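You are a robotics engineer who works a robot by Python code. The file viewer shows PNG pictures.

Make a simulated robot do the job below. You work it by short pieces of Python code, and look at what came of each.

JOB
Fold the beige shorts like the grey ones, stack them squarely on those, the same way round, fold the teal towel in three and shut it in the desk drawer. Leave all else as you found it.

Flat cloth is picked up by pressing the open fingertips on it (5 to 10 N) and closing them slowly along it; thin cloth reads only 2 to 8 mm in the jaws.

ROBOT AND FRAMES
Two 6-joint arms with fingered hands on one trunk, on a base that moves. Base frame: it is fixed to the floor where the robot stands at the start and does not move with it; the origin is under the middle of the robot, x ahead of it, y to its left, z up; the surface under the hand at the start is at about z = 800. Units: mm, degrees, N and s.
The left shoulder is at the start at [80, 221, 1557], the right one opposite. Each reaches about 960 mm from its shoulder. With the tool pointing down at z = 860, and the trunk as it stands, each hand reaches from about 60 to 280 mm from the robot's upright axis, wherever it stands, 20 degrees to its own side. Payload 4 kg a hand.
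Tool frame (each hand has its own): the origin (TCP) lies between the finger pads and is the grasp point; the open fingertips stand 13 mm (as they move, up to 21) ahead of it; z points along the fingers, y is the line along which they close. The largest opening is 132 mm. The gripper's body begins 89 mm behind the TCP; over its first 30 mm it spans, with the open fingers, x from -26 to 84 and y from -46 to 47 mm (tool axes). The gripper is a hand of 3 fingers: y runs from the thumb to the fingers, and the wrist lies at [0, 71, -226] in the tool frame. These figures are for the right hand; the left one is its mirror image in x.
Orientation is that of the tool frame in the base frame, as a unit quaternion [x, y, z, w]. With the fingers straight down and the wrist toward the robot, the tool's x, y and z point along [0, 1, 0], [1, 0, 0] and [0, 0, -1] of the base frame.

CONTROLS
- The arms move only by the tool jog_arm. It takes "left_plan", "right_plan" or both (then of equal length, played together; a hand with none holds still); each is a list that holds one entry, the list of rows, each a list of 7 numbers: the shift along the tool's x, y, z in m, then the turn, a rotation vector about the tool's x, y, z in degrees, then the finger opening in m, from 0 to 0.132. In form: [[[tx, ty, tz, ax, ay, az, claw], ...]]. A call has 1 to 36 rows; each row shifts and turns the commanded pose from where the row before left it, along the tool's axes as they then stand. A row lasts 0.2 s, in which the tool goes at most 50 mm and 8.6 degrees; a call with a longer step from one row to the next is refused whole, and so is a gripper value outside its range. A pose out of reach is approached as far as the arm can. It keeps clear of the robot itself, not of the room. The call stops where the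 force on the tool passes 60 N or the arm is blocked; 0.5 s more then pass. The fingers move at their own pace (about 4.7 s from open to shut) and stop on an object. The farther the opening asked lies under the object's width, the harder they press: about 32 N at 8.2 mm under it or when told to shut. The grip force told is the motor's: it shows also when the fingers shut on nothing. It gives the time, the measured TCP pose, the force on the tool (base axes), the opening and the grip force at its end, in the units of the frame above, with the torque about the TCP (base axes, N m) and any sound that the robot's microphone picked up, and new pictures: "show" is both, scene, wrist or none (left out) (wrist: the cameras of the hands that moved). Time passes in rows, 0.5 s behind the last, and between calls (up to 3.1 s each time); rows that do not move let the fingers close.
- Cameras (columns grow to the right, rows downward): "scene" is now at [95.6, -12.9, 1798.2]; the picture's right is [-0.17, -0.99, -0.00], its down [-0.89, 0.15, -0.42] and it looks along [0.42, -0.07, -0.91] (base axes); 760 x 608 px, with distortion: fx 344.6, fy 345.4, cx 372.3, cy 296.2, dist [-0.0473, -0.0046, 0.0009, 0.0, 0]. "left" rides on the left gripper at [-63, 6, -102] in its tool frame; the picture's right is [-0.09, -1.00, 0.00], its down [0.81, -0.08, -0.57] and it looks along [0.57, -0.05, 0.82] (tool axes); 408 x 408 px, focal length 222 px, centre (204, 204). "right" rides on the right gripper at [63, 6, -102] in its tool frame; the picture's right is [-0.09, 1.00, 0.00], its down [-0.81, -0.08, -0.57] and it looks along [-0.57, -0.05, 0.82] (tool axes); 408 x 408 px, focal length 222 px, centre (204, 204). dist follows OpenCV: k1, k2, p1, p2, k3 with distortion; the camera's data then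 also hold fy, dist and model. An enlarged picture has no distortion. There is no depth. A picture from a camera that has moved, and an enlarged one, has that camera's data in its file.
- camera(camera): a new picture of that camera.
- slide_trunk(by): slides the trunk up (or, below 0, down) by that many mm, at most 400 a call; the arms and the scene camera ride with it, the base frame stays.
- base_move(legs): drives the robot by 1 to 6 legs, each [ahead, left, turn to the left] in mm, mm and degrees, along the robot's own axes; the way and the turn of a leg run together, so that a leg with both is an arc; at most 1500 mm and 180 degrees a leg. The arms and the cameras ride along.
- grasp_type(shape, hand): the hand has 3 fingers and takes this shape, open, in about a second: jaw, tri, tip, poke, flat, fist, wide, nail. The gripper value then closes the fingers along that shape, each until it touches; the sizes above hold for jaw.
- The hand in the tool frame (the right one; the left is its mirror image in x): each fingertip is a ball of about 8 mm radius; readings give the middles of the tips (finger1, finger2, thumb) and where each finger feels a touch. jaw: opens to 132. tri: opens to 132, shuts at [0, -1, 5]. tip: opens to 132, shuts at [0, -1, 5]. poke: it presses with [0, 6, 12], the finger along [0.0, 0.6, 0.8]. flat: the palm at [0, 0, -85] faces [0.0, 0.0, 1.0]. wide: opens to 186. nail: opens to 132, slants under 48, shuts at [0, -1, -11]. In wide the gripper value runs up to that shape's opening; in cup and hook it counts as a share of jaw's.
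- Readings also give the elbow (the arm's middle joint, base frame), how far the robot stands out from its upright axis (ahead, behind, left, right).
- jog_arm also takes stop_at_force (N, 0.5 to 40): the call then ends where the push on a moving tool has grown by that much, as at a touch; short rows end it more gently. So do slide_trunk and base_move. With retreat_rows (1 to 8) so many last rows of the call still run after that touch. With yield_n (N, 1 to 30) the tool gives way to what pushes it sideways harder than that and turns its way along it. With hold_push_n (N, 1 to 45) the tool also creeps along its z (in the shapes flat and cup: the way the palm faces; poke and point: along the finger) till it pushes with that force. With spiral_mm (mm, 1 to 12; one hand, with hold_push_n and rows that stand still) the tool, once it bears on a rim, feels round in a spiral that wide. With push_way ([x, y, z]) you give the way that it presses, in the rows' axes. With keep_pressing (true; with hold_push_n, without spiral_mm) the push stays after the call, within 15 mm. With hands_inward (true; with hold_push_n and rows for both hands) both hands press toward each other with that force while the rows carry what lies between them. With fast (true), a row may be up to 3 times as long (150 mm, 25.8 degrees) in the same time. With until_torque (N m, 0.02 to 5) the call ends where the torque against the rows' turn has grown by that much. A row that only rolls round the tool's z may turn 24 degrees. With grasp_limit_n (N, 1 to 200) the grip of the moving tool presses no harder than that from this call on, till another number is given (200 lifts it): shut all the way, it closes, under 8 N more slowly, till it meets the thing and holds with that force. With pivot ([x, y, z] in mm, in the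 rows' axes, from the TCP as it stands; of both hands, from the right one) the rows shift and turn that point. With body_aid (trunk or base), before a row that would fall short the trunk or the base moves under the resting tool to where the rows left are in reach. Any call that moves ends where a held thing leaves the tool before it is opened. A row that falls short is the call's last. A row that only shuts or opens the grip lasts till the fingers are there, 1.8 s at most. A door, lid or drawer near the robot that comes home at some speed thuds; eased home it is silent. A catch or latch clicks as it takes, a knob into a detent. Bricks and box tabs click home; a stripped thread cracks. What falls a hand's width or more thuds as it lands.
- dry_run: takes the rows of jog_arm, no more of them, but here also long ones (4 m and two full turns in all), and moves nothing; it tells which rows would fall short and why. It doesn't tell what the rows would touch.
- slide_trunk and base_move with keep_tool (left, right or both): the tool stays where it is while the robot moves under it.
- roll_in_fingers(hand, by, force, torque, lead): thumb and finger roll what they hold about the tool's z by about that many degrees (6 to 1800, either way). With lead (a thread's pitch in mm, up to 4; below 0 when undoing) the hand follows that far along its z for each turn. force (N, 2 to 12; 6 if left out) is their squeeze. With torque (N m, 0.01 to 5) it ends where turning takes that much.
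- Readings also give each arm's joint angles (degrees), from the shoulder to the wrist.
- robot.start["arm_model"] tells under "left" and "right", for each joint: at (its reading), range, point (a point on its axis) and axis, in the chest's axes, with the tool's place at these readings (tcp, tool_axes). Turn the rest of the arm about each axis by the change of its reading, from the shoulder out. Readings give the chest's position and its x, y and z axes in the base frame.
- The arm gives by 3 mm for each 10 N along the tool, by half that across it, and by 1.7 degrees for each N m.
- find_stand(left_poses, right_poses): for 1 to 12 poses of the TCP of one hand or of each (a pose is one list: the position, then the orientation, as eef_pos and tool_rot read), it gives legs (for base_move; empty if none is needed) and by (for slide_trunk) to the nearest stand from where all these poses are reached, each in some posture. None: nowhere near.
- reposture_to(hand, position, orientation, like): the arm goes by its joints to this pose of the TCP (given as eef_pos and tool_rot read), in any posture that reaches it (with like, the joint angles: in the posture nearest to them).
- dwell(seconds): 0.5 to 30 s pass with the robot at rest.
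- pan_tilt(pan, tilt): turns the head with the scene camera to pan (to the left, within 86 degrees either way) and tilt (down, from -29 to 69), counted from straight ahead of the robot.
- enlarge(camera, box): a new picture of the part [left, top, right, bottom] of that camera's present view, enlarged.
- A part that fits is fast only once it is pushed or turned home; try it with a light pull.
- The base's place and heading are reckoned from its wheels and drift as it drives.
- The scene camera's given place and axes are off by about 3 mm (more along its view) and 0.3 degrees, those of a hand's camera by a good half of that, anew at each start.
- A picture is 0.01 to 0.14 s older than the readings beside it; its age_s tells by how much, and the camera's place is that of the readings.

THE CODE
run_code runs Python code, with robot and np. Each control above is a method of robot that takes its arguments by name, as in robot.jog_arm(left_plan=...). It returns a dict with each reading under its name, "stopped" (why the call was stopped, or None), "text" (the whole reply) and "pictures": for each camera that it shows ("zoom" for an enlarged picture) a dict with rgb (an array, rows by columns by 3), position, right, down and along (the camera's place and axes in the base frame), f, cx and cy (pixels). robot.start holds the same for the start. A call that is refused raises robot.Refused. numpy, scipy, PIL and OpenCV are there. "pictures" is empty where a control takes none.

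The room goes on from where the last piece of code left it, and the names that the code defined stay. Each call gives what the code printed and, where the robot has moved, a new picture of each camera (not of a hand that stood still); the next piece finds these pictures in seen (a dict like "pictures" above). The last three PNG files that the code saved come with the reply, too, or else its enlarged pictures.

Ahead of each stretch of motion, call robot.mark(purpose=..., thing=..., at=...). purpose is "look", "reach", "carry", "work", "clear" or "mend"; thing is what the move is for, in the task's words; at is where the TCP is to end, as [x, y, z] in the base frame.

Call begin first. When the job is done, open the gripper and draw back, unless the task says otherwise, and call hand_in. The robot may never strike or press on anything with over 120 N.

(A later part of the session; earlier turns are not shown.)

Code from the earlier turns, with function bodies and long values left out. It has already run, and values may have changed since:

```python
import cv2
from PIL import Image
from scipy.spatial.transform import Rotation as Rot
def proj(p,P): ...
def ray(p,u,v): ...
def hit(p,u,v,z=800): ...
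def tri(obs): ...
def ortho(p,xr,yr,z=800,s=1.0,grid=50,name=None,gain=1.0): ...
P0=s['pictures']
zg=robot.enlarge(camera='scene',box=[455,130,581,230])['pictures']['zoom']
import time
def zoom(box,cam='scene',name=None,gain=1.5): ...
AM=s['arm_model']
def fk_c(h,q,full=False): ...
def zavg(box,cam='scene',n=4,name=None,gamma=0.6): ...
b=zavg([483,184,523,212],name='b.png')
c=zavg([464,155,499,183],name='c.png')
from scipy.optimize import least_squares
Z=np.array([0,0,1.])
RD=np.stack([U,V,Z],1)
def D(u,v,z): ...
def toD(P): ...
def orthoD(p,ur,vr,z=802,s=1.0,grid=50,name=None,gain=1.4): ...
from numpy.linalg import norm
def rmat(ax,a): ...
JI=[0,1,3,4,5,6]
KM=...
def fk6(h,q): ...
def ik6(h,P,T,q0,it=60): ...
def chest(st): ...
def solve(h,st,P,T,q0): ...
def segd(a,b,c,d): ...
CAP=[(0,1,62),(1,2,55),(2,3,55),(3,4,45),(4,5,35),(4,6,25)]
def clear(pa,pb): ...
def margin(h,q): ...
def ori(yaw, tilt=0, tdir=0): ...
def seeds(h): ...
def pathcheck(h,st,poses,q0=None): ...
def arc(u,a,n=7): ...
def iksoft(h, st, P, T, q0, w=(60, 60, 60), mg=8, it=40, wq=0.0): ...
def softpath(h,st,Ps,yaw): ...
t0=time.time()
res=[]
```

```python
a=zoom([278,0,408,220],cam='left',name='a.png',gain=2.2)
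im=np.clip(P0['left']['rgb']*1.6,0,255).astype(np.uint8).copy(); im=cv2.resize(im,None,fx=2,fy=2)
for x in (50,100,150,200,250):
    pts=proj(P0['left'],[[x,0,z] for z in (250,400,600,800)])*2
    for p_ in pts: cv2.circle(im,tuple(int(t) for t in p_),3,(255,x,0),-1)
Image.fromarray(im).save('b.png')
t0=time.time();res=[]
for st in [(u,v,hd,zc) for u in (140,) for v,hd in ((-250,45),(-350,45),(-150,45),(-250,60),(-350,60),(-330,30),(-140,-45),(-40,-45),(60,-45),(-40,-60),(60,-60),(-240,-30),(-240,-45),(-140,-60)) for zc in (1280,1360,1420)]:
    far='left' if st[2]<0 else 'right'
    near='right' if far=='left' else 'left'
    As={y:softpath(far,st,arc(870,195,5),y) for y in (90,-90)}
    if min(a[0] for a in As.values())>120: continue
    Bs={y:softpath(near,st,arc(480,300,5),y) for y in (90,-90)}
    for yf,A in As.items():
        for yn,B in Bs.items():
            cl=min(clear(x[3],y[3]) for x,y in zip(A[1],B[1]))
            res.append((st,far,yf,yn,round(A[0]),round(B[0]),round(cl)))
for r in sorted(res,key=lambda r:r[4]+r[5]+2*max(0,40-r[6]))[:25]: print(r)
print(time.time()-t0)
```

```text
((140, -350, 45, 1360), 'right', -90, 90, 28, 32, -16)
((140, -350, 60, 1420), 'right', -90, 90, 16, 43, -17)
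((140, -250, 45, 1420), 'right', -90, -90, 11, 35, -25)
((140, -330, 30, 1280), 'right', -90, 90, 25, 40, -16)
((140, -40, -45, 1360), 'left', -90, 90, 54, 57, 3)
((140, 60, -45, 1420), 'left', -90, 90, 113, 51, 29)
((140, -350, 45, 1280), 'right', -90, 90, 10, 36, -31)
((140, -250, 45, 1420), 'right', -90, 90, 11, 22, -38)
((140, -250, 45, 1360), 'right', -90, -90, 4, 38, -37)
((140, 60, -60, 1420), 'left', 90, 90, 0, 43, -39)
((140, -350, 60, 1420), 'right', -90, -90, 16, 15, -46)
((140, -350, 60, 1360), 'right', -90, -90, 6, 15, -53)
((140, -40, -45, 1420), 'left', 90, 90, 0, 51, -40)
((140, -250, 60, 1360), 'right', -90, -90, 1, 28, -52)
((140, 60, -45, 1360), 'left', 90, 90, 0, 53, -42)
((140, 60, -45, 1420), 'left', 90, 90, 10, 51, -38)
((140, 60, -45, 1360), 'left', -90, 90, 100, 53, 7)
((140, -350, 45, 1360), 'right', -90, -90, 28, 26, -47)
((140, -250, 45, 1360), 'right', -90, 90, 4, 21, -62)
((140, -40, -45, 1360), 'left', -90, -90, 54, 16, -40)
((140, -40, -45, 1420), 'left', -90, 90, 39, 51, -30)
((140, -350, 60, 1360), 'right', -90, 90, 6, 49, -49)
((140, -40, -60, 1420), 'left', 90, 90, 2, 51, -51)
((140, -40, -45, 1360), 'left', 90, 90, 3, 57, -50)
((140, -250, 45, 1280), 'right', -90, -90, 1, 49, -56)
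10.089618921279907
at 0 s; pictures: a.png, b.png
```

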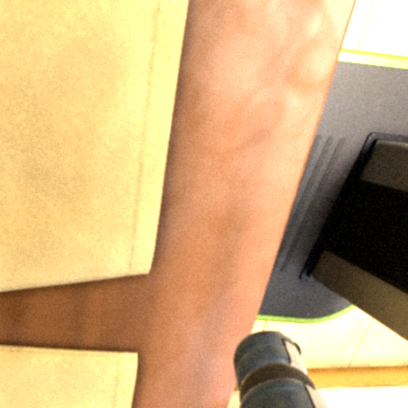

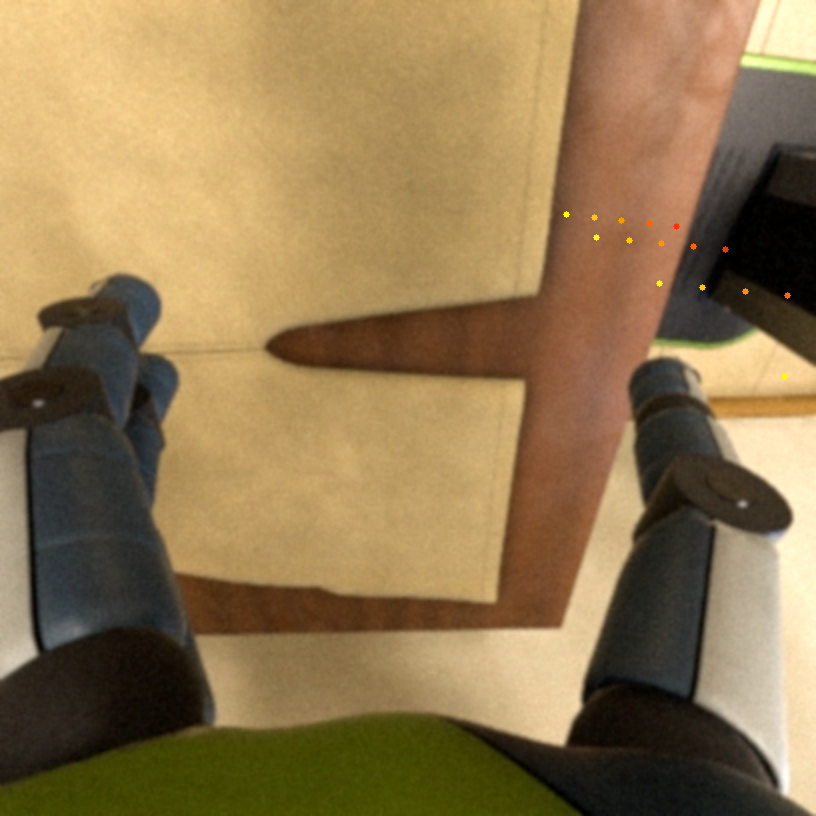

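```python
def ptsof(h,st,q):
    c,Rc=chest(st); p,R,ps,_=fk6(h,q); sx=1 if h=='right' else -1
    return np.array([ps[1],ps[2],ps[4],ps[5],p+R@[0,0,-100],p,p+R@[sx*75,6,-112]])@Rc.T+c, Rc@R
CI=np.array([c_[0] for c_ in CAP]);CJ=np.array([c_[1] for c_ in CAP]);CR=np.array([c_[2] for c_ in CAP]); LS=np.linspace(0,1,8)
def balls(p): return (p[CI][:,None]+LS[None,:,None]*(p[CJ]-p[CI])[:,None]).reshape(-1,3)
BR=np.repeat(CR,8)
def clear2(pa,pb):
    d=np.sqrt(((balls(pa)[:,None]-balls(pb)[None])**2).sum(-1))-BR[:,None]-BR[None]; k=np.unravel_index(d.argmin(),d.shape); return d.min(),(k[0]//8,k[1]//8)
def pairopt(st,goals,q0,w,cl=45):
    hs=list(goals)
    def f(x):
        r=[];P=[]
        for i,h in enumerate(hs):
            pts,R=ptsof(h,st,x[6*i:6*i+6]);P.append(pts);Pg,Tg=goals[h]
            r+=list((pts[5]-Pg)*2)+list(np.array(w[h])*(Tg.T@Rot.from_matrix(R@Tg.T).as_rotvec()))
        r.append(max(0,cl-clear2(*P)[0])*1.5); return r
    lo=np.concatenate([KM[h]['rg'][:,0]+[8,8,20,8,8,8] for h in hs]);hi=np.concatenate([KM[h]['rg'][:,1]-8 for h in hs])
    x0=np.clip(np.concatenate([q0[h] for h in hs]),lo+.01,hi-.01)
    r=least_squares(f,x0,bounds=(lo,hi),max_nfev=25,x_scale=10)
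    return {h:r.x[6*i:6*i+6] for i,h in enumerate(hs)},np.sqrt(2*r.cost),r.fun
def foldeval(st,far,yf,yn,n=5,verbose=False,hn=0.8):
    near='right' if far=='left' else 'left'
    Pf=arc(880,190,n);Pn=arc(480,300,n)
    A=softpath(far,st,Pf,yf);B=softpath(near,st,Pn,yn)
    tot=0
    for i in range(n):
        w=(250,250,60) if i==0 else ((70,70,60) if i==n-1 else (25,25,25))
        q,c_,fun=pairopt(st,{far:(Pf[i],ori(yf)),near:(Pn[i],ori(yn))},{far:A[1][i][0],near:B[1][i][0]},{far:w,near:w})
        tot+=c_
        if verbose: print(i,np.round(q[far]),np.round(np.degrees(fun[3:6]/w)),np.round(q[near]),np.round(np.degrees(fun[9:12]/w)),np.round(norm(fun[:3])/2),np.round(norm(fun[6:9])/2),clear2(ptsof(far,st,q[far])[0],ptsof(near,st,q[near])[0]))
    return tot
t0=time.time();res=[]
for st,far,yf,yn in [((180,-140,-30,1380),'left',-90,90),((180,-140,-30,1380),'left',-90,-90),((180,-150,15,1380),'right',-90,-90),((180,-150,15,1380),'right',-90,90),((180,-300,30,1380),'right',-90,90),((180,-300,45,1400),'right',-90,90),((180,0,-20,1380),'left',90,90),((180,0,-45,1420),'left',-90,90),((180,60,-30,1380),'left',90,90)]:
    print(st,far,yf,yn); print(foldeval(st,far,yf,yn,verbose=True))
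print(time.time()-t0)
```

```text
))
1 [   1.   25.   87.  -42. -107.  -84.] [-4. 13. 13.] [ -62.   -9.  139.  -50. -107.  -96.] [ -1. -25. -21.] 0.0 0.0 (np.float64(90.92300526068959), (np.int64(0), np.int64(1)))
2 [  37.   33.   76.   20. -107. -129.] [-55.  -4.  41.] [ -87.    5.  133.  -52. -107.  -80.] [-16. -40. -31.] 2.0 2.0 (np.float64(42.24771732034702), (np.int64(0), np.int64(4)))
3 [  26.   27.   82.  -50. -107. -112.] [ 7. -8.  6.] [ -99.   29.   85.  -53. -107.  -57.] [-12. -35. -29.] 0.0 1.0 (np.float64(44.111544181145234), (np.int64(0), np.int64(2)))
4 [ 35.  27.  66. -41. -94. -97.] [-0. -5. -2.] [-94.  51.  22. -21. -79. -22.] [-26. -15.  -7.] 0.0 4.0 (np.float64(43.74178980033486), (np.int64(0), np.int64(1)))
116.4911226246858
(180, -140, -30, 1380) left -90 -90
0 [  -3.   44.   36.  -34. -102.  -58.] [-0. -0.  0.] [ -20.   -5.  108.   41. -106.   91.] [ 0. -0.  0.] 0.0 0.0 (np.float64(193.5386197748192), (np.int64(1), np.int64(2)))
1 [   1.   25.   87.  -42. -107.  -84.] [-4. 13. 13.] [ -33.   -3.  136.   45. -107.  121.] [ 4. 10.  8.] 0.0 0.0 (np.float64(103.88020153431475), (np.int64(0), np.int64(3)))
2 [  39.   31.   77.   25. -107. -121.] [-61.  -1.  32.] [-54.   9. 128.  51. -89. 147.] [25. -0.  8.] 2.0 3.0 (np.float64(39.55262183678241), (np.int64(0), np.int64(3)))
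3 [  26.   28.   82.  -49. -107. -113.] [ 6. -8.  7.] [-97.  33.  82. -18. -80. 151.] [-15.  31.   8.] 0.0 0.0 (np.float64(43.95914340995256), (np.int64(0), np.int64(1)))
4 [ 35.  29.  61. -42. -96. -97.] [ 1. -8. -3.] [-90.  45.  35.  18. -40. 141.] [1. 8. 3.] 1.0 1.0 (np.float64(43.38946795328232), (np.int64(0), np.int64(1)))
75.44844288297463
(180, -150, 15, 1380) right -90 -90
0 [ 13.  36.  50.  40. -94.  82.] [  0.  -2. -11.] [ -80.   27.   64.  -38. -107.  -69.] [-1.  2. 38.] 2.0 4.0 (np.float64(41.76823729549514), (np.int64(0), np.int64(1)))
1 [   8.   37.   68.   42. -102.  108.] [ 0. -6. -2.] [ -74.   -1.  129.  -33. -107.  -57.] [-33.  30.  22.] 0.0 0.0 (np.float64(44.88175509252798), (np.int64(0), np.int64(4)))
2 [ -5.  40.  71.  37. -93. 118.] [ 0. -0. -0.] [ -81.   -9.  139.  -90. -107. -114.] [29. 31. 43.] 0.0 1.0 (np.float64(79.6039976307512), (np.int64(0), np.int64(1)))
3 [-16.  52.  40.  35. -72. 116.] [-0.  0. -0.] [ -34.  -14.  139.  -69. -107. -122.] [23.  3. 16.] 0.0 1.0 (np.float64(117.52132695042397), (np.int64(0), np.int64(1)))
4 [-22.  49.  22.  47. -36.  98.] [ 8. 15.  6.] [   2.  -14.  115.  -38.  -89. -110.] [-0. -0. -0.] 3.0 0.0 (np.float64(206.61856655488572), (np.int64(1), np.int64(1)))
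127.45920225087335
(180, -150, 15, 1380) right -90 90
0 [ 13.  41.  41.  39. -97.  74.] [  1.  -4. -19.] [-69.  11.  88.  20. -63. 147.] [ 1. -1. -6.] 5.0 3.0 (np.float64(40.09043852690621), (np.int64(0), np.int64(1)))
1 [  11.   49.   42.   51. -105.  104.] [  8. -20.  -5.] [-56.   2. 127.  34. -81. 145.] [17. -4. -5.] 0.0 0.0 (np.float64(44.31405238498539), (np.int64(0), np.int64(2)))
2 [ -5.  40.  71.  37. -93. 118.] [ 0. -0. -0.] [ -10.   -2.  139.   78. -107.  144.] [29.  7. -8.] 0.0 0.0 (np.float64(114.6837408557752), (np.int64(0), np.int64(4)))
3 [-16.  52.  40.  35. -72. 116.] [-0. -0.  0.] [  35.  -18.  139.   75. -107.  105.] [ 24. -21. -34.] 0.0 1.0 (np.float64(289.3687564604963), (np.int64(1), np.int64(4)))
4 [-22.  49.  22.  47. -36.  98.] [ 8. 15.  6.] [  23.  -13.  116.   33. -107.   68.] [-10.  -9. -11.] 3.0 1.0 (np.float64(256.46055396243696), (np.int64(2), np.int64(5)))
106.9231657057927
(180, -300, 30, 1380) right -90 90
0 [ 17.  30.  59.  41. -92.  91.] [  0.  -3. -14.] [-64.   2. 100.  32. -74. 127.] [ 1. -1. -5.] 3.0 3.0 (np.float64(39.54593357974588), (np.int64(0), np.int64(2)))
1 [ 12.  32.  75.  43. -96. 117.] [ 3. -5. -2.] [ -49.    5.  128.   44. -106.  130.] [ 6. -3.  0.] 0.0 0.0 (np.float64(44.672637937193855), (np.int64(0), np.int64(3)))
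2 [ -1.  41.  69.  33. -87. 126.] [-0.  0.  0.] [   2.   -2.  139.   78. -107.  125.] [ 27. -16. -22.] 0.0 0.0 (np.float64(179.1754254129262), (np.int64(0), np.int64(4)))
3 [-11.  61.  22.  35. -57. 119.] [1. 2. 1.] [  13.   -5.  135.   41. -107.   79.] [-16. -30. -22.] 0.0 0.0 (np.float64(284.5682704715474), (np.int64(1), np.int64(5)))
4 [-17.  46.  22.  73. -17.  76.] [19. 24. 10.] [  18.    8.   94.   31. -107.   60.] [-12. -10. -15.] 12.0 1.0 (np.float64(245.04111670818958), (np.int64(2), np.int64(5)))
115.4071013942432
(180, -300, 45, 1400) right -90 90
0 [  36.   25.   64.   40. -100.   84.] [  1.  -4. -19.] [-73.   6.  91.  33. -71. 122.] [ 2. -2. -9.] 5.0 4.0 (np.float64(37.622870469502885), (np.int64(0), np.int64(2)))
1 [  35.   28.   76.   53. -102.  114.] [ 10. -13.  -3.] [ -55.    9.  116.   52. -102.  126.] [12. -0. -3.] 0.0 0.0 (np.float64(43.994380136203915), (np.int64(0), np.int64(5)))
2 [ 16.  31.  82.  34. -91. 127.] [-0.  0.  0.] [ -25.    3.  137.   55. -107.  113.] [  7. -23. -18.] 0.0 0.0 (np.float64(159.27360626470113), (np.int64(0), np.int64(4)))
3 [  6.  44.  52.  32. -71. 126.] [-0. -0.  0.] [  -4.    5.  121.   43. -107.   81.] [-11. -27. -21.] 0.0 0.0 (np.float64(279.5131441664607), (np.int64(1), np.int64(5)))
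4 [  1.  48.  22.  45. -34. 105.] [ 8. 11.  4.] [  -0.   22.   70.   32. -107.   58.] [ -7.  -5. -10.] 2.0 1.0 (np.float64(264.8297864533396), (np.int64(2), np.int64(5)))
95.29459195284855
(180, 0, -20, 1380) left 90 90
0 [-14.  51.  22.  38. -47. 115.] [  1.  -2. -11.] [  -9.  -12.  114.  -39.  -93. -106.] [-0.  0.  0.] 4.0 0.0 (np.float64(210.8549036850029), (np.int64(1), np.int64(1)))
1 [ -9.  43.  56.  35. -80. 119.] [-0. -0. -0.] [ -41.  -12.  139.  -65. -107. -117.] [ 19.  -9. -17.] 0.0 1.0 (np.float64(123.56028452242498), (np.int64(0), np.int64(1)))
2 [  3.  35.  79.  38. -98. 118.] [ 0. -0. -0.] [ -83.   -5.  139.  -82. -107. -106.] [ 19. -35. -39.] 0.0 1.0 (np.float64(74.68235784354871), (np.int64(0), np.int64(2)))
3 [  17.   36.   68.   45. -107.  109.] [ 2. 11.  1.] [ -85.    3.  121.  -44. -107.  -48.] [-28. -39. -17.] 0.0 0.0 (np.float64(44.33484192172858), (np.int64(0), np.int64(1)))
4 [ 22.  33.  55.  39. -96.  90.] [-0.  7.  3.] [ -84.   27.   65.  -30. -107.  -44.] [-11. -11. -17.] 1.0 2.0 (np.float64(44.01900895738635), (np.int64(0), np.int64(1)))
105.05743937791836
(180, 0, -45, 1420) left -90 90
0 [  3.  48.  22. -35. -88. -55.] [-2.  2. 15.] [ -34.    4.   91.  -39.  -87. -102.] [ 0. -0. -0.] 4.0 0.0 (np.float64(158.7434743135176), (np.int64(1), np.int64(1)))
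1 [   7.   27.   78.  -37. -107.  -72.] [-7. 11. 13.] [ -48.    3.  122.  -44. -107. -112.] [ 2. -8. -7.] 0.0 0.0 (np.float64(103.32995849750955), (np.int64(0), np.int64(1)))
2 [  32.   17.  102.  -11. -107.  -91.] [-31.   9.  13.] [ -79.    2.  133.  -49. -107.  -95.] [ -4. -30. -22.] 0.0 1.0 (np.float64(42.84217715378702), (np.int64(0), np.int64(1)))
3 [  31.   24.   81.  -47. -107. -114.] [  6. -13.  18.] [ -99.   12.  105.  -44. -107.  -48.] [-18. -36.  -8.] 1.0 1.0 (np.float64(43.564151790136606), (np.int64(0), np.int64(2)))
4 [ 40.  18.  73. -40. -94. -87.] [ 0. -1. -0.] [-98.  48.  22. -24. -93. -34.] [-8. -6. -3.] 0.0 1.0 (np.float64(44.82206453543503), (np.int64(0), np.int64(1)))
88.88010980833076
(180, 60, -30, 1380) left 90 90
0 [ -8.  51.  22.  37. -47. 116.] [ 1. -2. -9.] [ -11.   -3.  105.  -37.  -88. -113.] [0. 0. 0.] 3.0 0.0 (np.float64(226.18148258843746), (np.int64(1), np.int64(1)))
1 [ -3.  41.  60.  33. -79. 123.] [ 0. -0.  0.] [ -26.   -3.  136.  -44. -107. -121.] [  4. -10.  -7.] 0.0 0.0 (np.float64(187.060259396231), (np.int64(0), np.int64(2)))
2 [  9.  33.  84.  37. -97. 122.] [ 0. -0.  0.] [ -77.   -2.  139.  -76. -107. -112.] [ 19. -28. -30.] 0.0 0.0 (np.float64(67.19209231915556), (np.int64(0), np.int64(1)))
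3 [  24.   31.   76.   47. -107.  113.] [ 4. 11.  1.] [ -83.    2.  126.  -40. -107.  -63.] [-24. -34. -20.] 0.0 0.0 (np.float64(44.40070766852631), (np.int64(0), np.int64(1)))
4 [ 28.  28.  63.  40. -98.  95.] [-1.  8.  3.] [ -88.   21.   74.  -35. -107.  -49.] [ -9. -14. -16.] 1.0 2.0 (np.float64(43.76934774952963), (np.int64(0), np.int64(2)))
88.37219606650532
3.001436710357666
at 0 s; pictures: none, as the robot has not moved
```

```python
def evalpath(st,Pd,yaws,verbose=False,ws=None):
    hs=list(Pd); n=len(Pd[hs[0]])
    S={h:softpath(h,st,Pd[h],yaws[h]) for h in hs}; tot=0; mc=1e9
    for i in range(n):
        w=(250,250,100) if i==0 else ((90,90,90) if i==n-1 else (30,30,30))
        q,c_,fun=pairopt(st,{h:(Pd[h][i],ori(yaws[h])) for h in hs},{h:S[h][1][i][0] for h in hs},{h:w for h in hs},cl=70)
        tot+=c_; cl=clear2(*[ptsof(h,st,q[h])[0] for h in hs]); mc=min(mc,cl[0])
        if verbose: print(i,np.round(q[hs[0]]),np.round(np.degrees(fun[3:6]/w)),np.round(q[hs[1]]),np.round(np.degrees(fun[9:12]/w)),round(norm(fun[:3])/2),round(norm(fun[6:9])/2),round(cl[0]))
    return round(tot),round(mc)
Pd={'right':np.array([(885,-245,815),(885,-202,910),(885,-160,822.)]),'left':np.array([(485,-355,815),(485,-202,990),(485,-50,822.)])}
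res=[];t0=time.time()
for st in [(u,v,hd,zc) for u in (110,170) for v in (-420,-500,-580) for hd in (10,25,40) for zc in (1300,1350,1400)]:
    for yl in (90,-90):
        res.append((evalpath(st,Pd,{'right':-90,'left':yl}),st,yl))
res.sort()
for r in res[:8]:
    print(r); evalpath(r[1],Pd,{'right':-90,'left':r[2]},True)
print(time.time()-t0)
```

```text
((20, 99), (110, -420, 40, 1400), 90)
0 [ 19.  45.  31.  41. -66.  97.] [-0.  0.  0.] [-51.  12.  83.  39. -88. 102.] [-0. -0.  0.] 0 0 99
1 [ 15.  44.  49.  37. -77. 111.] [ 0.  0. -0.] [ -30.   10.  116.   46. -107.  107.] [  3. -12. -10.] 0 0 146
2 [ 11.  50.  22.  43. -52.  97.] [2. 5. 2.] [ -14.   17.   78.   38. -107.   74.] [-1. -2. -3.] 1 0 269
((26, 68), (170, -500, 40, 1400), -90)
0 [ 10.  42.  35.  40. -65. 104.] [-0. -2. -4.] [ -61.    5.   93.  -40. -107.  -81.] [-0.  1.  3.] 2 1 68
1 [  6.  40.  55.  34. -73. 121.] [-0. -0.  0.] [ -40.    3.  125.  -45. -107. -115.] [3. 9. 7.] 0 0 125
2 [  3.  50.  22.  41. -49. 106.] [2. 4. 1.] [ -18.    7.   92.  -37.  -83. -113.] [-0. -0.  0.] 1 0 231
((26, 69), (170, -420, 40, 1400), 90)
0 [ 17.  30.  58.  38. -74. 106.] [ 0. -0. -0.] [-52.   3.  95.  39. -89. 105.] [ 0. -0. -0.] 0 0 69
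1 [ 13.  32.  69.  35. -82. 119.] [-0. -0.  0.] [ -28.    0.  128.   46. -107.  107.] [  2. -14. -11.] 0 0 152
2 [  9.  38.  44.  38. -65. 110.] [ 0.  0. -0.] [ -11.    6.   94.   37. -107.   73.] [-4. -6. -6.] 0 1 285
((27, 70), (110, -420, 40, 1400), -90)
0 [ 19.  49.  23.  42. -65.  93.] [-0. -1. -2.] [ -67.   19.   74.  -38. -107.  -73.] [-0.  0.  3.] 1 1 70
1 [ 15.  44.  49.  37. -77. 111.] [ 0.  0. -0.] [ -51.   10.  116.  -46. -107. -107.] [ 2. 12. 11.] 0 0 75
2 [ 11.  50.  22.  43. -52.  97.] [2. 5. 2.] [ -30.   12.   85.  -39.  -89. -102.] [ 0.  0. -0.] 1 0 194
((29, 72), (170, -580, 40, 1350), -90)
0 [  3.  49.  32.  37. -60. 114.] [-0.  0. -0.] [ -50.    3.  104.  -42. -107.  -95.] [-0.  0.  3.] 0 0 72
1 [  0.  53.  40.  32. -68. 124.] [ 0.  0. -0.] [ -30.    9.  126.  -44. -107. -128.] [6. 7. 6.] 0 0 150
2 [ -3.  53.  22.  40. -41. 110.] [7. 9. 3.] [  -9.   13.   92.  -34.  -83. -124.] [0. 0. 0.] 3 0 239
((31, 120), (170, -420, 25, 1400), 90)
0 [ -1.  44.  32.  41. -63. 101.] [ 0. -0.  0.] [-41.  -5. 104.  38. -87. 108.] [0. 0. 0.] 0 0 120
1 [ -5.  44.  48.  36. -73. 115.] [ 0. -0.  0.] [ -14.   -9.  137.   44. -107.  107.] [  0. -15. -11.] 0 0 174
2 [ -9.  49.  22.  43. -48. 100.] [3. 7. 2.] [   6.   -5.  105.   36. -107.   72.] [-6. -7. -7.] 2 1 273
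((35, 123), (170, -500, 40, 1400), 90)
0 [  9.  38.  43.  38. -64. 109.] [ 0. -0. -0.] [-41.   2.  97.  40. -96.  96.] [-0. -0.  0.] 0 0 123
1 [  6.  40.  55.  34. -73. 121.] [ 0. -0. -0.] [ -17.   -1.  128.   45. -107.   97.] [ -2. -20. -16.] 0 0 193
2 [  3.  50.  22.  41. -49. 106.] [2. 4. 1.] [  -3.   10.   88.   34. -107.   66.] [-7. -7. -8.] 1 1 281
((38, 68), (110, -420, 40, 1350), 90)
0 [ 19.  43.  43.  39. -76. 103.] [ 0. -1. -2.] [-50.  12.  92.  40. -94. 107.] [ 1. -0. -1.] 1 1 68
1 [ 15.  44.  57.  36. -83. 116.] [-0. -0.  0.] [ -28.   11.  122.   50. -107.  113.] [  6. -16. -13.] 0 0 145
2 [ 12.  53.  25.  40. -63. 105.] [-0. -0.  0.] [ -14.   13.   92.   39. -107.   80.] [-4. -8. -8.] 0 1 287
25.839634656906128
at 0 s; pictures: none, as the robot has not moved
```

```python
OFF=np.zeros(3)   # desk frame origin in the (drifting) base frame
def D(u,v,z): return RD@np.array([u,v,z],float)+OFF
def toD(P): return (np.asarray(P,float)-OFF)@RD
def camD(p):
    q=dict(p); q['position']=toD(p['position'])
    for k in ('right','down','along'): q[k]=np.asarray(p[k])@RD
    return q
def orthoD(p,ur,vr,z=802,s=1.0,grid=50,name=None,gain=1.4): return ortho(camD(p),ur,vr,z,s,grid,name,gain)
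def hitD(p,u,v,z=802): return np.round(toD(hit(p,u,v,z)),1)
S=dict(robot.start)
def upd(r,show=True):
    for k,v in r.items():
        if k not in ('pictures',): S[k]=v
    if show:
        print('t',r.get('time_s'),'stopped',r.get('stopped'),'stand',np.round(stand(),1))
        for h in ('left','right'):
            print(' ',h,np.round(pose(h)[0],1),'F',np.round(np.array(S[h+'_force'])@RD,1),'w',S[h+'_width'],'g',S[h+'_grip_force'],'q',S[h+'_joint angles'])
    return r
def pose(h): return toD(S[h+'_eef_pos']), RD.T@Rot.from_quat(S[h+'_tool_rot']).as_matrix()
def qnow(h): return np.array(S[h+'_joint angles'])[JI]
def stand():
    x,y,hd=S['robot x, y, heading']; p=toD([x,y,0]); return (p[0],p[1],hd-np.degrees(np.arctan2(RD[1,0],RD[0,0])),S['chest position'][2])
def leg_to(u,v,hd,st=None):
    st=st or stand(); a=np.radians(hd-st[2]); d=rmat(Z,-np.radians(st[2])-a/2)@np.array([u-st[0],v-st[1],0])
    k=1 if abs(a)<1e-6 else (a/2)/np.sin(a/2)
    return [float(d[0]*k),float(d[1]*k),float(np.degrees(a))]
def mark(purpose,thing,P): robot.mark(purpose=purpose,thing=thing,at=[float(x) for x in D(*P)])
leg=leg_to(140,-430,35); print(leg)
mark('reach','beige shorts',(627,-186,980))
r=upd(robot.base_move(legs=[leg])); print(r['text'])
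```

```text
[32.53279305501807, -462.5882870976554, 42.06]
t 3.6 stopped None stand [ 136.1 -418.3   34.8 1556.9]
  left [ 624.9 -181.1  979.4] F [-0.1  0.6  0.7] w 131.8 g 0.1 q [-29.6, 40.7, 0.0, 40.5, 20.6, -115.6, 32.8]
  right [ 805.  -550.3  917.4] F [-0.1  0.4  1.1] w 131.8 g 0.2 q [29.7, 26.9, 0.0, 53.6, -20.4, -115.1, -32.6]
time_s: 3.6
left_eef_pos: [642.4, -102.9, 979.4]
left_tool_rot: [0.408, 0.913, 0.0, -0.001]
left_force: [-0.2, 0.6, 0.7]
left_torque: [-0.09, -0.06, 0.01]
left_width: 131.8
left_grip_force: 0.1
left_shape: jaw
left_fingertips: [[-12.6, 72.9, 5.0], [11.8, 73.7, 5.0], [-0.6, -74.6, 4.0]]
left_joint angles: [-29.6, 40.7, 0.0, 40.5, 20.6, -115.6, 32.8]
left_elbow: [366.0, -126.0, 1297.0]
right_eef_pos: [866.5, -447.2, 917.4]
right_tool_rot: [0.409, 0.912, 0.0, -0.002]
right_force: [-0.1, 0.4, 1.1]
right_torque: [-0.06, -0.02, 0.01]
right_width: 131.8
right_grip_force: 0.2
right_shape: jaw
right_fingertips: [[11.7, 73.8, 5.5], [-12.2, 74.1, 4.7], [0.5, -74.5, 3.8]]
right_joint angles: [29.7, 26.9, 0.0, 53.6, -20.4, -115.1, -32.6]
right_elbow: [592.0, -471.0, 1240.0]
trunk travel left (down, up): [-810.0, 30.0]
robot x, y, heading: [186.5, -398.4, 41.9]
stands out: [680.0, 290.0, 320.0, 540.0]
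chest position: [192.6, -400.9, 1556.9]
chest axes: [[0.7461, 0.6658, -0.0032], [-0.6658, 0.7461, 0.0022], [0.0039, 0.0005, 1.0]]
head pan, tilt: [-9.6, 64.7]
at 4 s; pictures: scene, right, left
```

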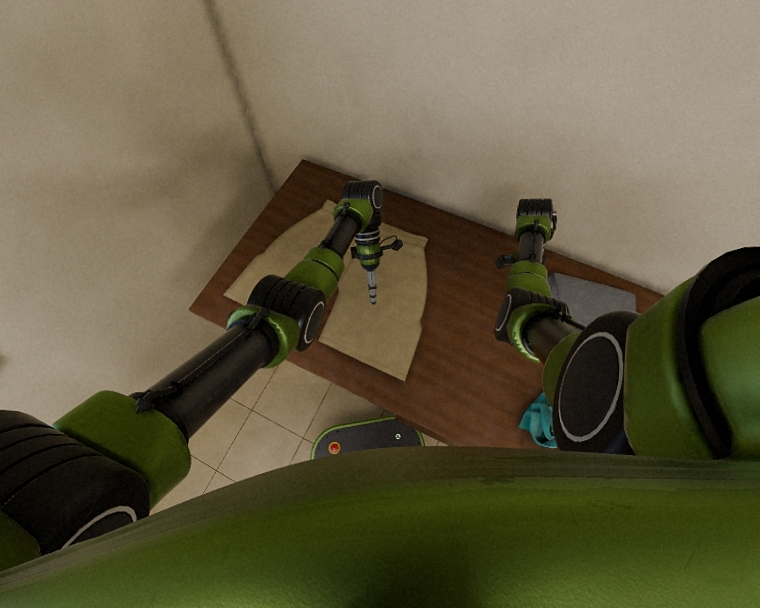

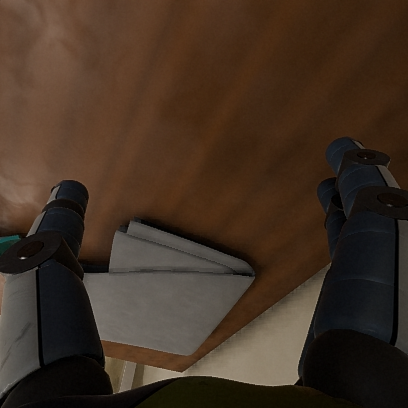

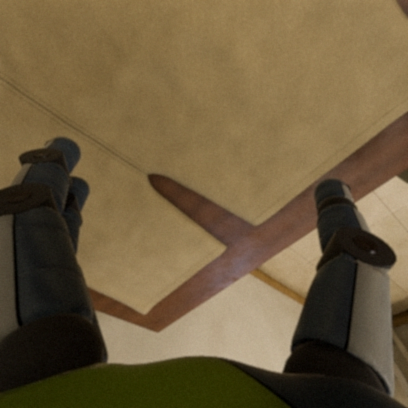

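```python
P1=dict(seen)
g1=zavg([70,190,270,390],cam='right',name='a.png',gamma=0.7)
im=cv2.resize(np.array(Image.open('a.png'))[::-1,::-1],None,fx=2,fy=2,interpolation=cv2.INTER_CUBIC)
g2=zavg([80,205,160,285],cam='right',name='b.png',gamma=0.6); g3=zavg([190,225,270,305],cam='right',name='c.png',gamma=0.6)
Image.fromarray(np.hstack([im,np.vstack([np.array(Image.open('c.png'))[::-1,::-1],np.array(Image.open('b.png'))[::-1,::-1]])])).save('d.png')
zb1=zoom([180,150,480,390])
orthoD(zb1,(330,1100),(-480,380),z=802,s=1.2,name='b.png',gain=1.6)
Image.open('d.png').save('c.png')
```

```text
at 4 s; pictures: d.png, b.png, c.png
```

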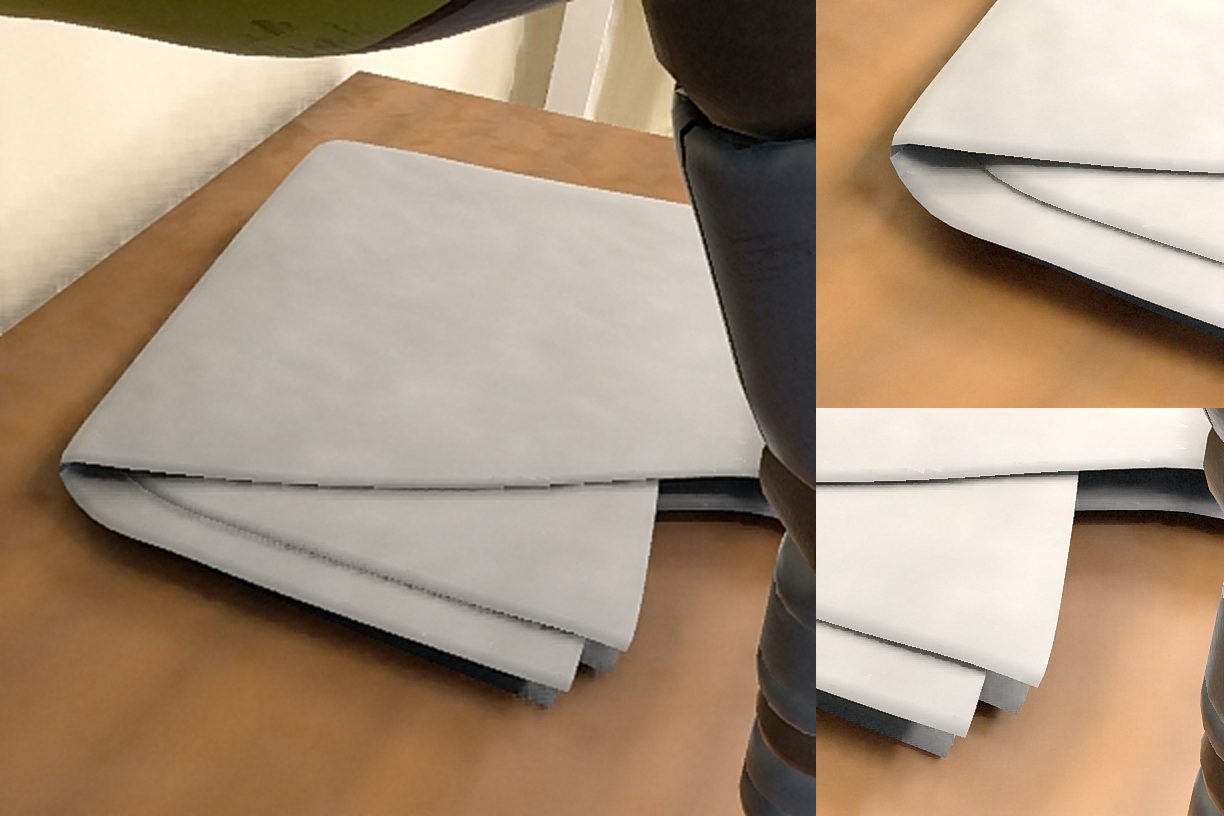

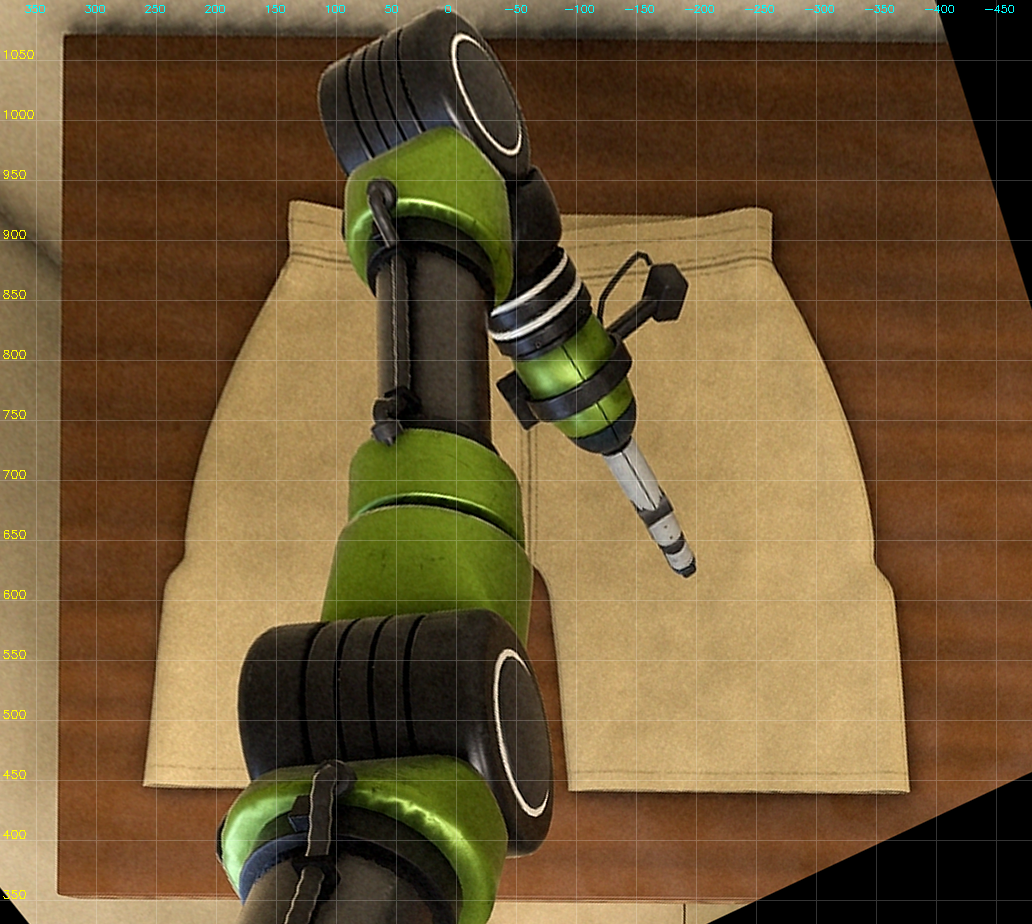

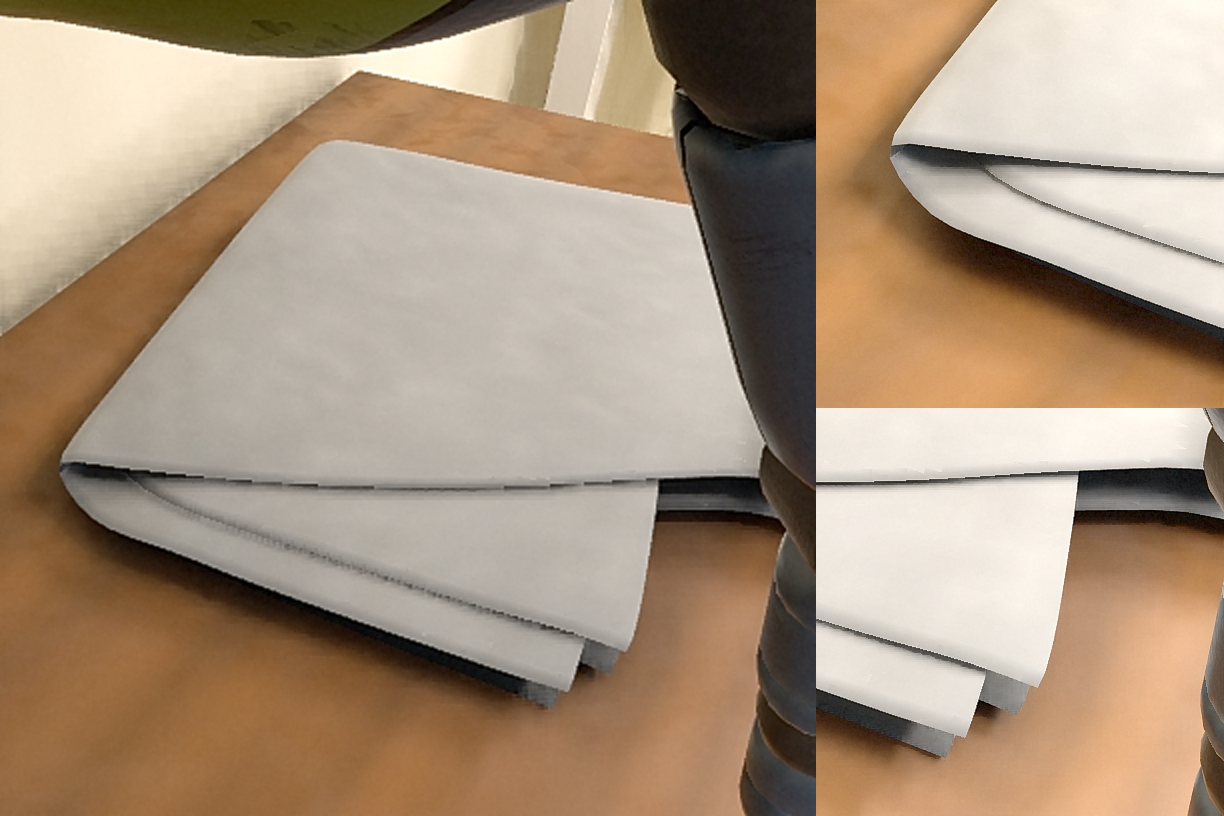

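```python
for nm,o in dict(l1=[(b,200,325),(g2,258,78)],l2=[(b,285,328),(g2,185,128)],d1=[(b,198,349),(g2,276,58)],d2=[(b,278,355),(g2,205,101)],farL=[(c,240,222),(g3,330,259)],farR=[(zg,425,91),(g1,240,337)],deskFR=[(zg,577,13),(g1,407-179,407-35.5)]).items():
    X,e=tri(o); print(nm,np.round(toD(X),1),e)
from scipy.spatial.transform import Slerp
from scipy.interpolate import PchipInterpolator
def sample(keys,n,ease=True):
    # keys: list of (P,T,w) in desk frame, first = present; returns n poses evenly along a smooth curve
    Ps=np.array([k[0] for k in keys],float); Rs=Rot.from_matrix(np.array([k[1] for k in keys])); ws=np.array([k[2] for k in keys],float)
    t=np.linspace(0,1,len(keys)); ts=np.arange(1,n+1)/n
    if ease: ts=0.5*ts+0.5*(0.5-0.5*np.cos(np.pi*ts))
    ts=np.clip(ts,0,1)
    return list(zip(PchipInterpolator(t,Ps)(ts),Slerp(t,Rs)(ts).as_matrix(),np.interp(ts,t,ws)))
def torows(P,T,poses):
    rows=[]
    for Pn,Tn,w in poses:
        rows.append([float(x) for x in np.r_[T.T@(Pn-P)/1000,np.degrees(Rot.from_matrix(T.T@Tn).as_rotvec()),np.clip(w,0,132)/1000]]); P,T=Pn,Tn
    return rows
WC={'left':132,'right':132}
def plan(keys,step=42,ang=7.5,nmin=1,ease=True):
    # keys: {hand:[(P,T,w),...]} ; w None keeps the opening
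    K={}
    for h,ks in keys.items():
        P,T=pose(h); L=[(P,T,WC[h])]
        for k in ks: L.append((np.array(k[0],float),L[-1][1] if k[1] is None else k[1],L[-1][2] if k[2] is None else k[2]))
        K[h]=L
    for n in range(nmin,120):
        ps={h:sample(K[h],n,ease) for h in K}; rows={h:torows(K[h][0][0],K[h][0][1],ps[h]) for h in K}
        if all(norm(r[:3])*1000<=step and norm(r[3:6])<=ang for h in rows for r in rows[h]): break
    return rows,ps
def simcheck(ps,st=None,q0=None,verbose=True):
    st=st or stand(); q=dict(q0) if q0 else {h:qnow(h) for h in ('left','right')}; n=len(next(iter(ps.values()))); out=[]
    for i in range(n):
        e={}
        for h in ps:
            q[h],e[h],_=solve(h,st,ps[h][i][0],ps[h][i][1],q[h])
        pt={h:ptsof(h,st,q[h])[0] for h in q}
        out.append((max(e.values()),min(margin(h,q[h]) for h in ps),clear2(pt['left'],pt['right'])[0],max(p_[:,0].max() for p_ in pt.values())))
    o=np.array(out)
    if verbose: print('n',n,'err',np.round(o[:,0]).astype(int).tolist(),'\n minmargin',round(o[:,1].min()),'clear',round(o[:,2].min()),'max u',round(o[:,3].max()),{h:np.round(q[h]) for h in q})
    return q
def kw(rows): return {h+'_plan':[r] for h,r in rows.items()}
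def jog(rows,show=True,**k):
    n=len(next(iter(rows.values())))
    for i in range(0,n,36):
        r=robot.jog_arm(**kw({h:x[i:i+36] for h,x in rows.items()}),**k)
        for h in rows: WC[h]=rows[h][min(n,i+36)-1][6]*1000
        upd(r,show)
        if r['stopped']: break
    return r
def dry(rows): print(robot.dry_run(**kw({h:x[:36] for h,x in rows.items()}))['text'])
st=stand(); print(st)
DZ=175
rows,ps=plan({'right':[((800,-420,1000),ori(-30),None),((895,-240,850+DZ),ori(-90),56)],'left':[((560,-230,1020),ori(62),None),((478,-350,850+DZ),ori(90),56)]})
q=simcheck(ps); dry(rows)
```

```text
l1 [ 778.9 -671.2  827.3] [array([ 2.2, -2.7]), array([ 0.5, -4.3])]
l2 [ 769.4 -692.5  828.8] [array([ 0.7, -1.2]), array([ 0. , -1.8])]
d1 [ 780.9 -676.4  813.1] [array([ 2.4, -2.7]), array([ 0.6, -4.3])]
d2 [ 770.6 -695.9  815. ] [array([ 1.1, -1.6]), array([ 0.2, -2.4])]
farL [ 947.7 -669.3  842.7] [array([ 2.8, 10.2]), array([10.3,  8.5])]
farR [ 986.5 -931.8  838.5] [array([1.3, 6.9]), array([3.4, 4.1])]
deskFR [ 1055.4 -1104.    806.4] [array([1.4, 7.2]), array([2.9, 3.4])]
(np.float64(136.11914097163887), np.float64(-418.30179232360825), np.float64(34.839999999999996), 1556.9)
n 23 err [6, 19, 34, 50, 65, 77, 86, 90, 86, 76, 60, 39, 16, 0, 0, 0, 0, 0, 0, 0, 0, 0, 0] 
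 minmargin 0 clear 73 max u 970 {'left': array([-47.,   5., 101.,  39., -95., 110.]), 'right': array([ 12.,  41.,  46.,  38., -74., 107.])}
left hand would fall short: row 1, 2, 3, 4, 5, 6, 7, 8, 9, 10, 11, 12, 13, 14, 15 (row 1: joint 5 at its end (1 is at the shoulder); short by 3.0 mm and 1.0 degrees; another posture of the arm reaches the last pose; with body_aid the robot looks for a place from which the rows are in reach)
right hand would fall short: row 1, 2, 3, 4, 5, 6, 7, 8, 9, 10, 11, 12, 13, 14, 15, 16, 17, 18, 19, 20, 21, 22, 23 (row 1: joint 5 at its end (1 is at the shoulder); short by 6.0 mm and 2.0 degrees; another posture of the arm reaches the last pose; with body_aid the robot looks for a place from which the rows are in reach)
left fingertips at the last pose, as now bent (base frame): [[517.0, -213.0, 1021.0], [494.0, -216.0, 1021.0], [524.0, -362.0, 1022.0]]
right fingertips at the last pose, as now bent (base frame): [[937.0, -200.0, 1022.0], [913.0, -203.0, 1022.0], [906.0, -54.0, 1023.0]]
at 4 s; pictures: scene
```

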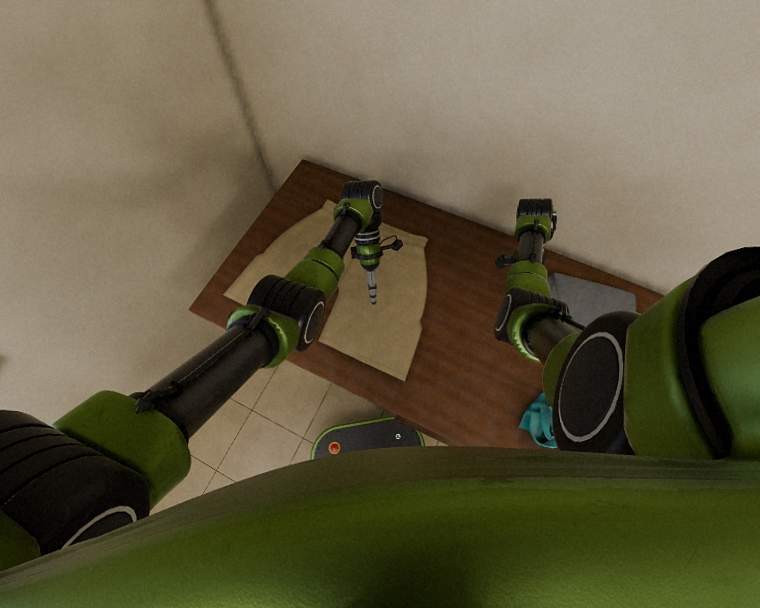

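```python
def chest(st):
    R=rmat(Z,np.radians(st[2])); return np.array([st[0],st[1],st[3]])+R@np.array([4.7,-2.4,0]),R@rmat(np.array([0,1.,0]),0.003)@rmat(np.array([1.,0,0]),0.0015)
def fkD(h,st,q):
    pts,R=ptsof(h,st,q); return pts[5],R
def jplan(goals,step=44,ang=7.8,vias=None,nmin=1,seed=None):
    # goals {hand:(P,T,w)}; path along the joints, ends exactly at the goal
    st=stand(); Q={}
    for h,(P,T,w) in goals.items():
        L=[qnow(h)]
        for Pv,Tv in (vias or {}).get(h,[])+[(P,T)]:
            cands=[solve(h,st,Pv,Tv,q0)[:2] for q0 in ([seed[h]] if seed and h in seed else [L[-1]]+seeds(h))]
            q,e=min(cands,key=lambda x:(x[1]>1)*(1000+x[1]*10)+abs(x[0]-L[-1]).sum())
            if e>1: print('IK error',h,e)
            L.append(q)
        Q[h]=np.array(L)
    for n in range(nmin,120):
        ps={};rows={}
        for h,(P,T,w) in goals.items():
            P0_,T0=pose(h); L=Q[h]; ts=np.arange(1,n+1)/n; ts=np.clip(0.6*ts+0.4*(0.5-0.5*np.cos(np.pi*ts)),0,1)
            qs=PchipInterpolator(np.linspace(0,1,len(L)),L)(ts)
            a0,R0=fkD(h,st,L[0]);a1,R1=fkD(h,st,L[-1])
            d0=P0_-a0;d1=np.asarray(P,float)-a1;r0=Rot.from_matrix(T0@R0.T).as_rotvec();r1=Rot.from_matrix(T@R1.T).as_rotvec()
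            ps[h]=[]
            for t,q in zip(ts,qs):
                p,R=fkD(h,st,q); ps[h].append((p+(1-t)*d0+t*d1,Rot.from_rotvec((1-t)*r0+t*r1).as_matrix()@R,WC[h]+(0 if w is None else w-WC[h])*min(1,t*1.5)))
            rows[h]=torows(P0_,T0,ps[h])
        if all(norm(r[:3])*1000<=step and norm(r[3:6])<=ang for h in rows for r in rows[h]): break
    for h in ps:
        A=np.array([p[0] for p in ps[h]]); print(h,'range',np.round(A.min(0)),np.round(A.max(0)))
    return rows,ps
for h in ('left','right'): print(fkD(h,stand(),qnow(h))[0]-pose(h)[0])
rows,ps=jplan({'right':((900,-226,850+DZ),ori(-90),50),'left':((478,-336,850+DZ),ori(90),50)})
q=simcheck(ps); dry(rows)
st2=stand()[:3]+(stand()[3]-DZ,)
qq=dict(q)
for lab,pf,pn in [('grasp',(900,-226,826),(478,-336,826)),('shut',(900,-200,818),(478,-311,818)),('P1',(897,-172,878),(481,-172,1010)),('end',(900,-160,826),(478,-50,826))]:
    print(lab); qq=simcheck({'right':[(np.array(pf),ori(-90),0)],'left':[(np.array(pn),ori(90),0)]},st2,qq)
```

```text
[-3.48750735  4.79407118  2.42556843]
[-2.60324026  4.68020225  2.78422994]
right range [ 816. -543.  918.] [ 936. -226. 1025.]
left range [ 478. -336.  973.] [ 625. -185. 1025.]
n 22 err [0, 0, 0, 0, 0, 0, 0, 0, 0, 0, 0, 0, 0, 0, 0, 0, 0, 0, 0, 0, 0, 0] 
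 minmargin 1 clear 89 max u 976 {'left': array([-45.,   5., 102.,  40., -97., 109.]), 'right': array([ 11.,  44.,  41.,  38., -71., 106.])}
every row is in reach
left fingertips at the last pose, as now bent (base frame): [[516.0, -199.0, 1021.0], [492.0, -202.0, 1021.0], [522.0, -349.0, 1022.0]]
right fingertips at the last pose, as now bent (base frame): [[939.0, -186.0, 1022.0], [916.0, -189.0, 1022.0], [909.0, -39.0, 1023.0]]
grasp
n 1 err [0] 
 minmargin 22 clear 110 max u 975 {'left': array([-45.,   5.,  99.,  39., -93., 106.]), 'right': array([ 11.,  46.,  33.,  40., -67., 102.])}
shut
n 1 err [1] 
 minmargin 10 clear 158 max u 974 {'left': array([-42.,   4.,  98.,  40., -95., 103.]), 'right': array([  9.,  56.,  12.,  44., -57.,  95.])}
P1
n 1 err [389] 
 minmargin 0 clear 170 max u 932 {'left': array([ -22.,   16.,  117.,   54., -115.,  114.]), 'right': array([   7.,   69.,    4.,   42.,  -55., -172.])}
end
n 1 err [380] 
 minmargin 0 clear 243 max u 931 {'left': array([  -7.,   11.,   90.,   39., -115.,   75.]), 'right': array([   8.,   60.,   19.,   44.,  -58., -172.])}
at 4 s; pictures: scene
```

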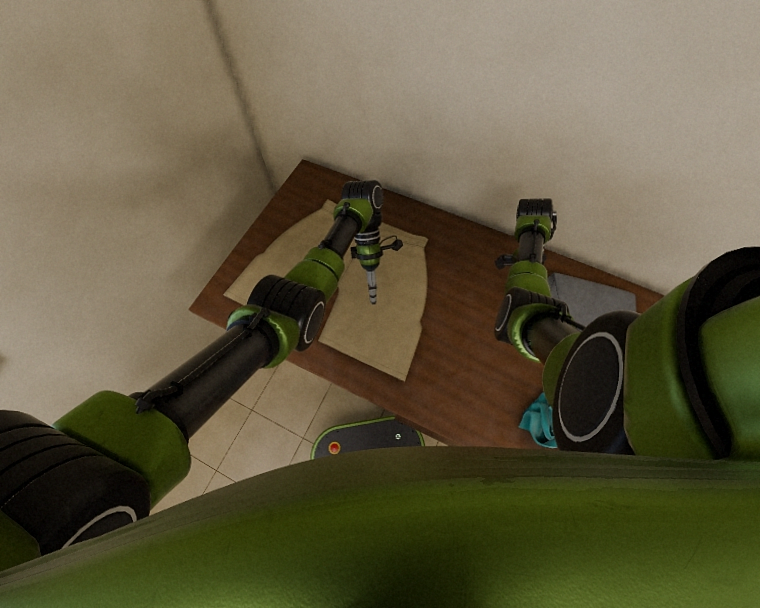

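```python
def chest(st):
    R=rmat(Z,np.radians(st[2])); return np.array([st[0],st[1],st[3]-2.5])+R@np.array([4.5,-8,0]),R@rmat(np.array([0,1.,0]),0.003)@rmat(np.array([1.,0,0]),0.0015)
for h in ('left','right'): print(np.round(fkD(h,stand(),qnow(h))[0]-pose(h)[0],1))
for dz in (200,230):
    st2=stand()[:3]+(stand()[3]-dz,); qq=dict(q); print('dz',dz)
    for lab,pf,pn,w in [('grasp',(895,-226,826),(478,-336,826),400),('shut',(895,-200,818),(478,-311,818),400),('P1',(892,-172,878),(481,-172,1010),60),('end',(895,-160,826),(478,-50,826),100)]:
        o={h:iksoft(h,st2,P,ori(y),qq[h],(w,w,w),mg=6) for h,P,y in (('right',pf,-90),('left',pn,90))}
        qq={h:o[h][0] for h in o}
        print(lab,[(h,np.round(o[h][0]).tolist(),round(o[h][1]),np.round(o[h][2]).tolist()) for h in o],round(clear2(o['left'][3],o['right'][3])[0]))
```

```text
[-0.5  0.1 -0.1]
[ 0.4 -0.   0.3]
dz 200
grasp [('right', [10.0, 43.0, 45.0, 38.0, -72.0, 108.0], 0, [0.0, 0.0, 0.0]), ('left', [-45.0, 5.0, 103.0, 40.0, -97.0, 109.0], 0, [-0.0, -0.0, -0.0])] 83
shut [('right', [8.0, 47.0, 36.0, 38.0, -67.0, 107.0], 0, [0.0, 0.0, 0.0]), ('left', [-41.0, 4.0, 103.0, 40.0, -99.0, 105.0], 0, [0.0, -0.0, -0.0])] 109
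P1 [('right', [5.0, 47.0, 45.0, 36.0, -74.0, 115.0], 0, [-0.0, -0.0, -0.0]), ('left', [-16.0, 4.0, 134.0, 53.0, -109.0, 112.0], 0, [6.0, -20.0, -16.0])] 179
end [('right', [5.0, 55.0, 22.0, 40.0, -60.0, 105.0], 0, [0.0, 0.0, 0.0]), ('left', [-6.0, 5.0, 103.0, 39.0, -109.0, 79.0], 1, [-5.0, -9.0, -8.0])] 303
dz 230
grasp [('right', [10.0, 42.0, 51.0, 37.0, -77.0, 112.0], 0, [0.0, 0.0, 0.0]), ('left', [-45.0, 6.0, 107.0, 40.0, -101.0, 112.0], 0, [-0.0, -0.0, -0.0])] 66
shut [('right', [8.0, 45.0, 44.0, 37.0, -72.0, 111.0], 0, [0.0, 0.0, 0.0]), ('left', [-41.0, 5.0, 107.0, 41.0, -102.0, 109.0], 0, [0.0, -0.0, -0.0])] 87
P1 [('right', [5.0, 47.0, 51.0, 35.0, -78.0, 118.0], 0, [0.0, 0.0, 0.0]), ('left', [-14.0, 6.0, 136.0, 58.0, -109.0, 116.0], 1, [10.0, -22.0, -17.0])] 180
end [('right', [5.0, 51.0, 35.0, 37.0, -67.0, 111.0], 0, [0.0, 0.0, 0.0]), ('left', [-6.0, 3.0, 109.0, 40.0, -109.0, 82.0], 1, [-6.0, -12.0, -11.0])] 293
at 4 s; pictures: none, as the robot has not moved
```

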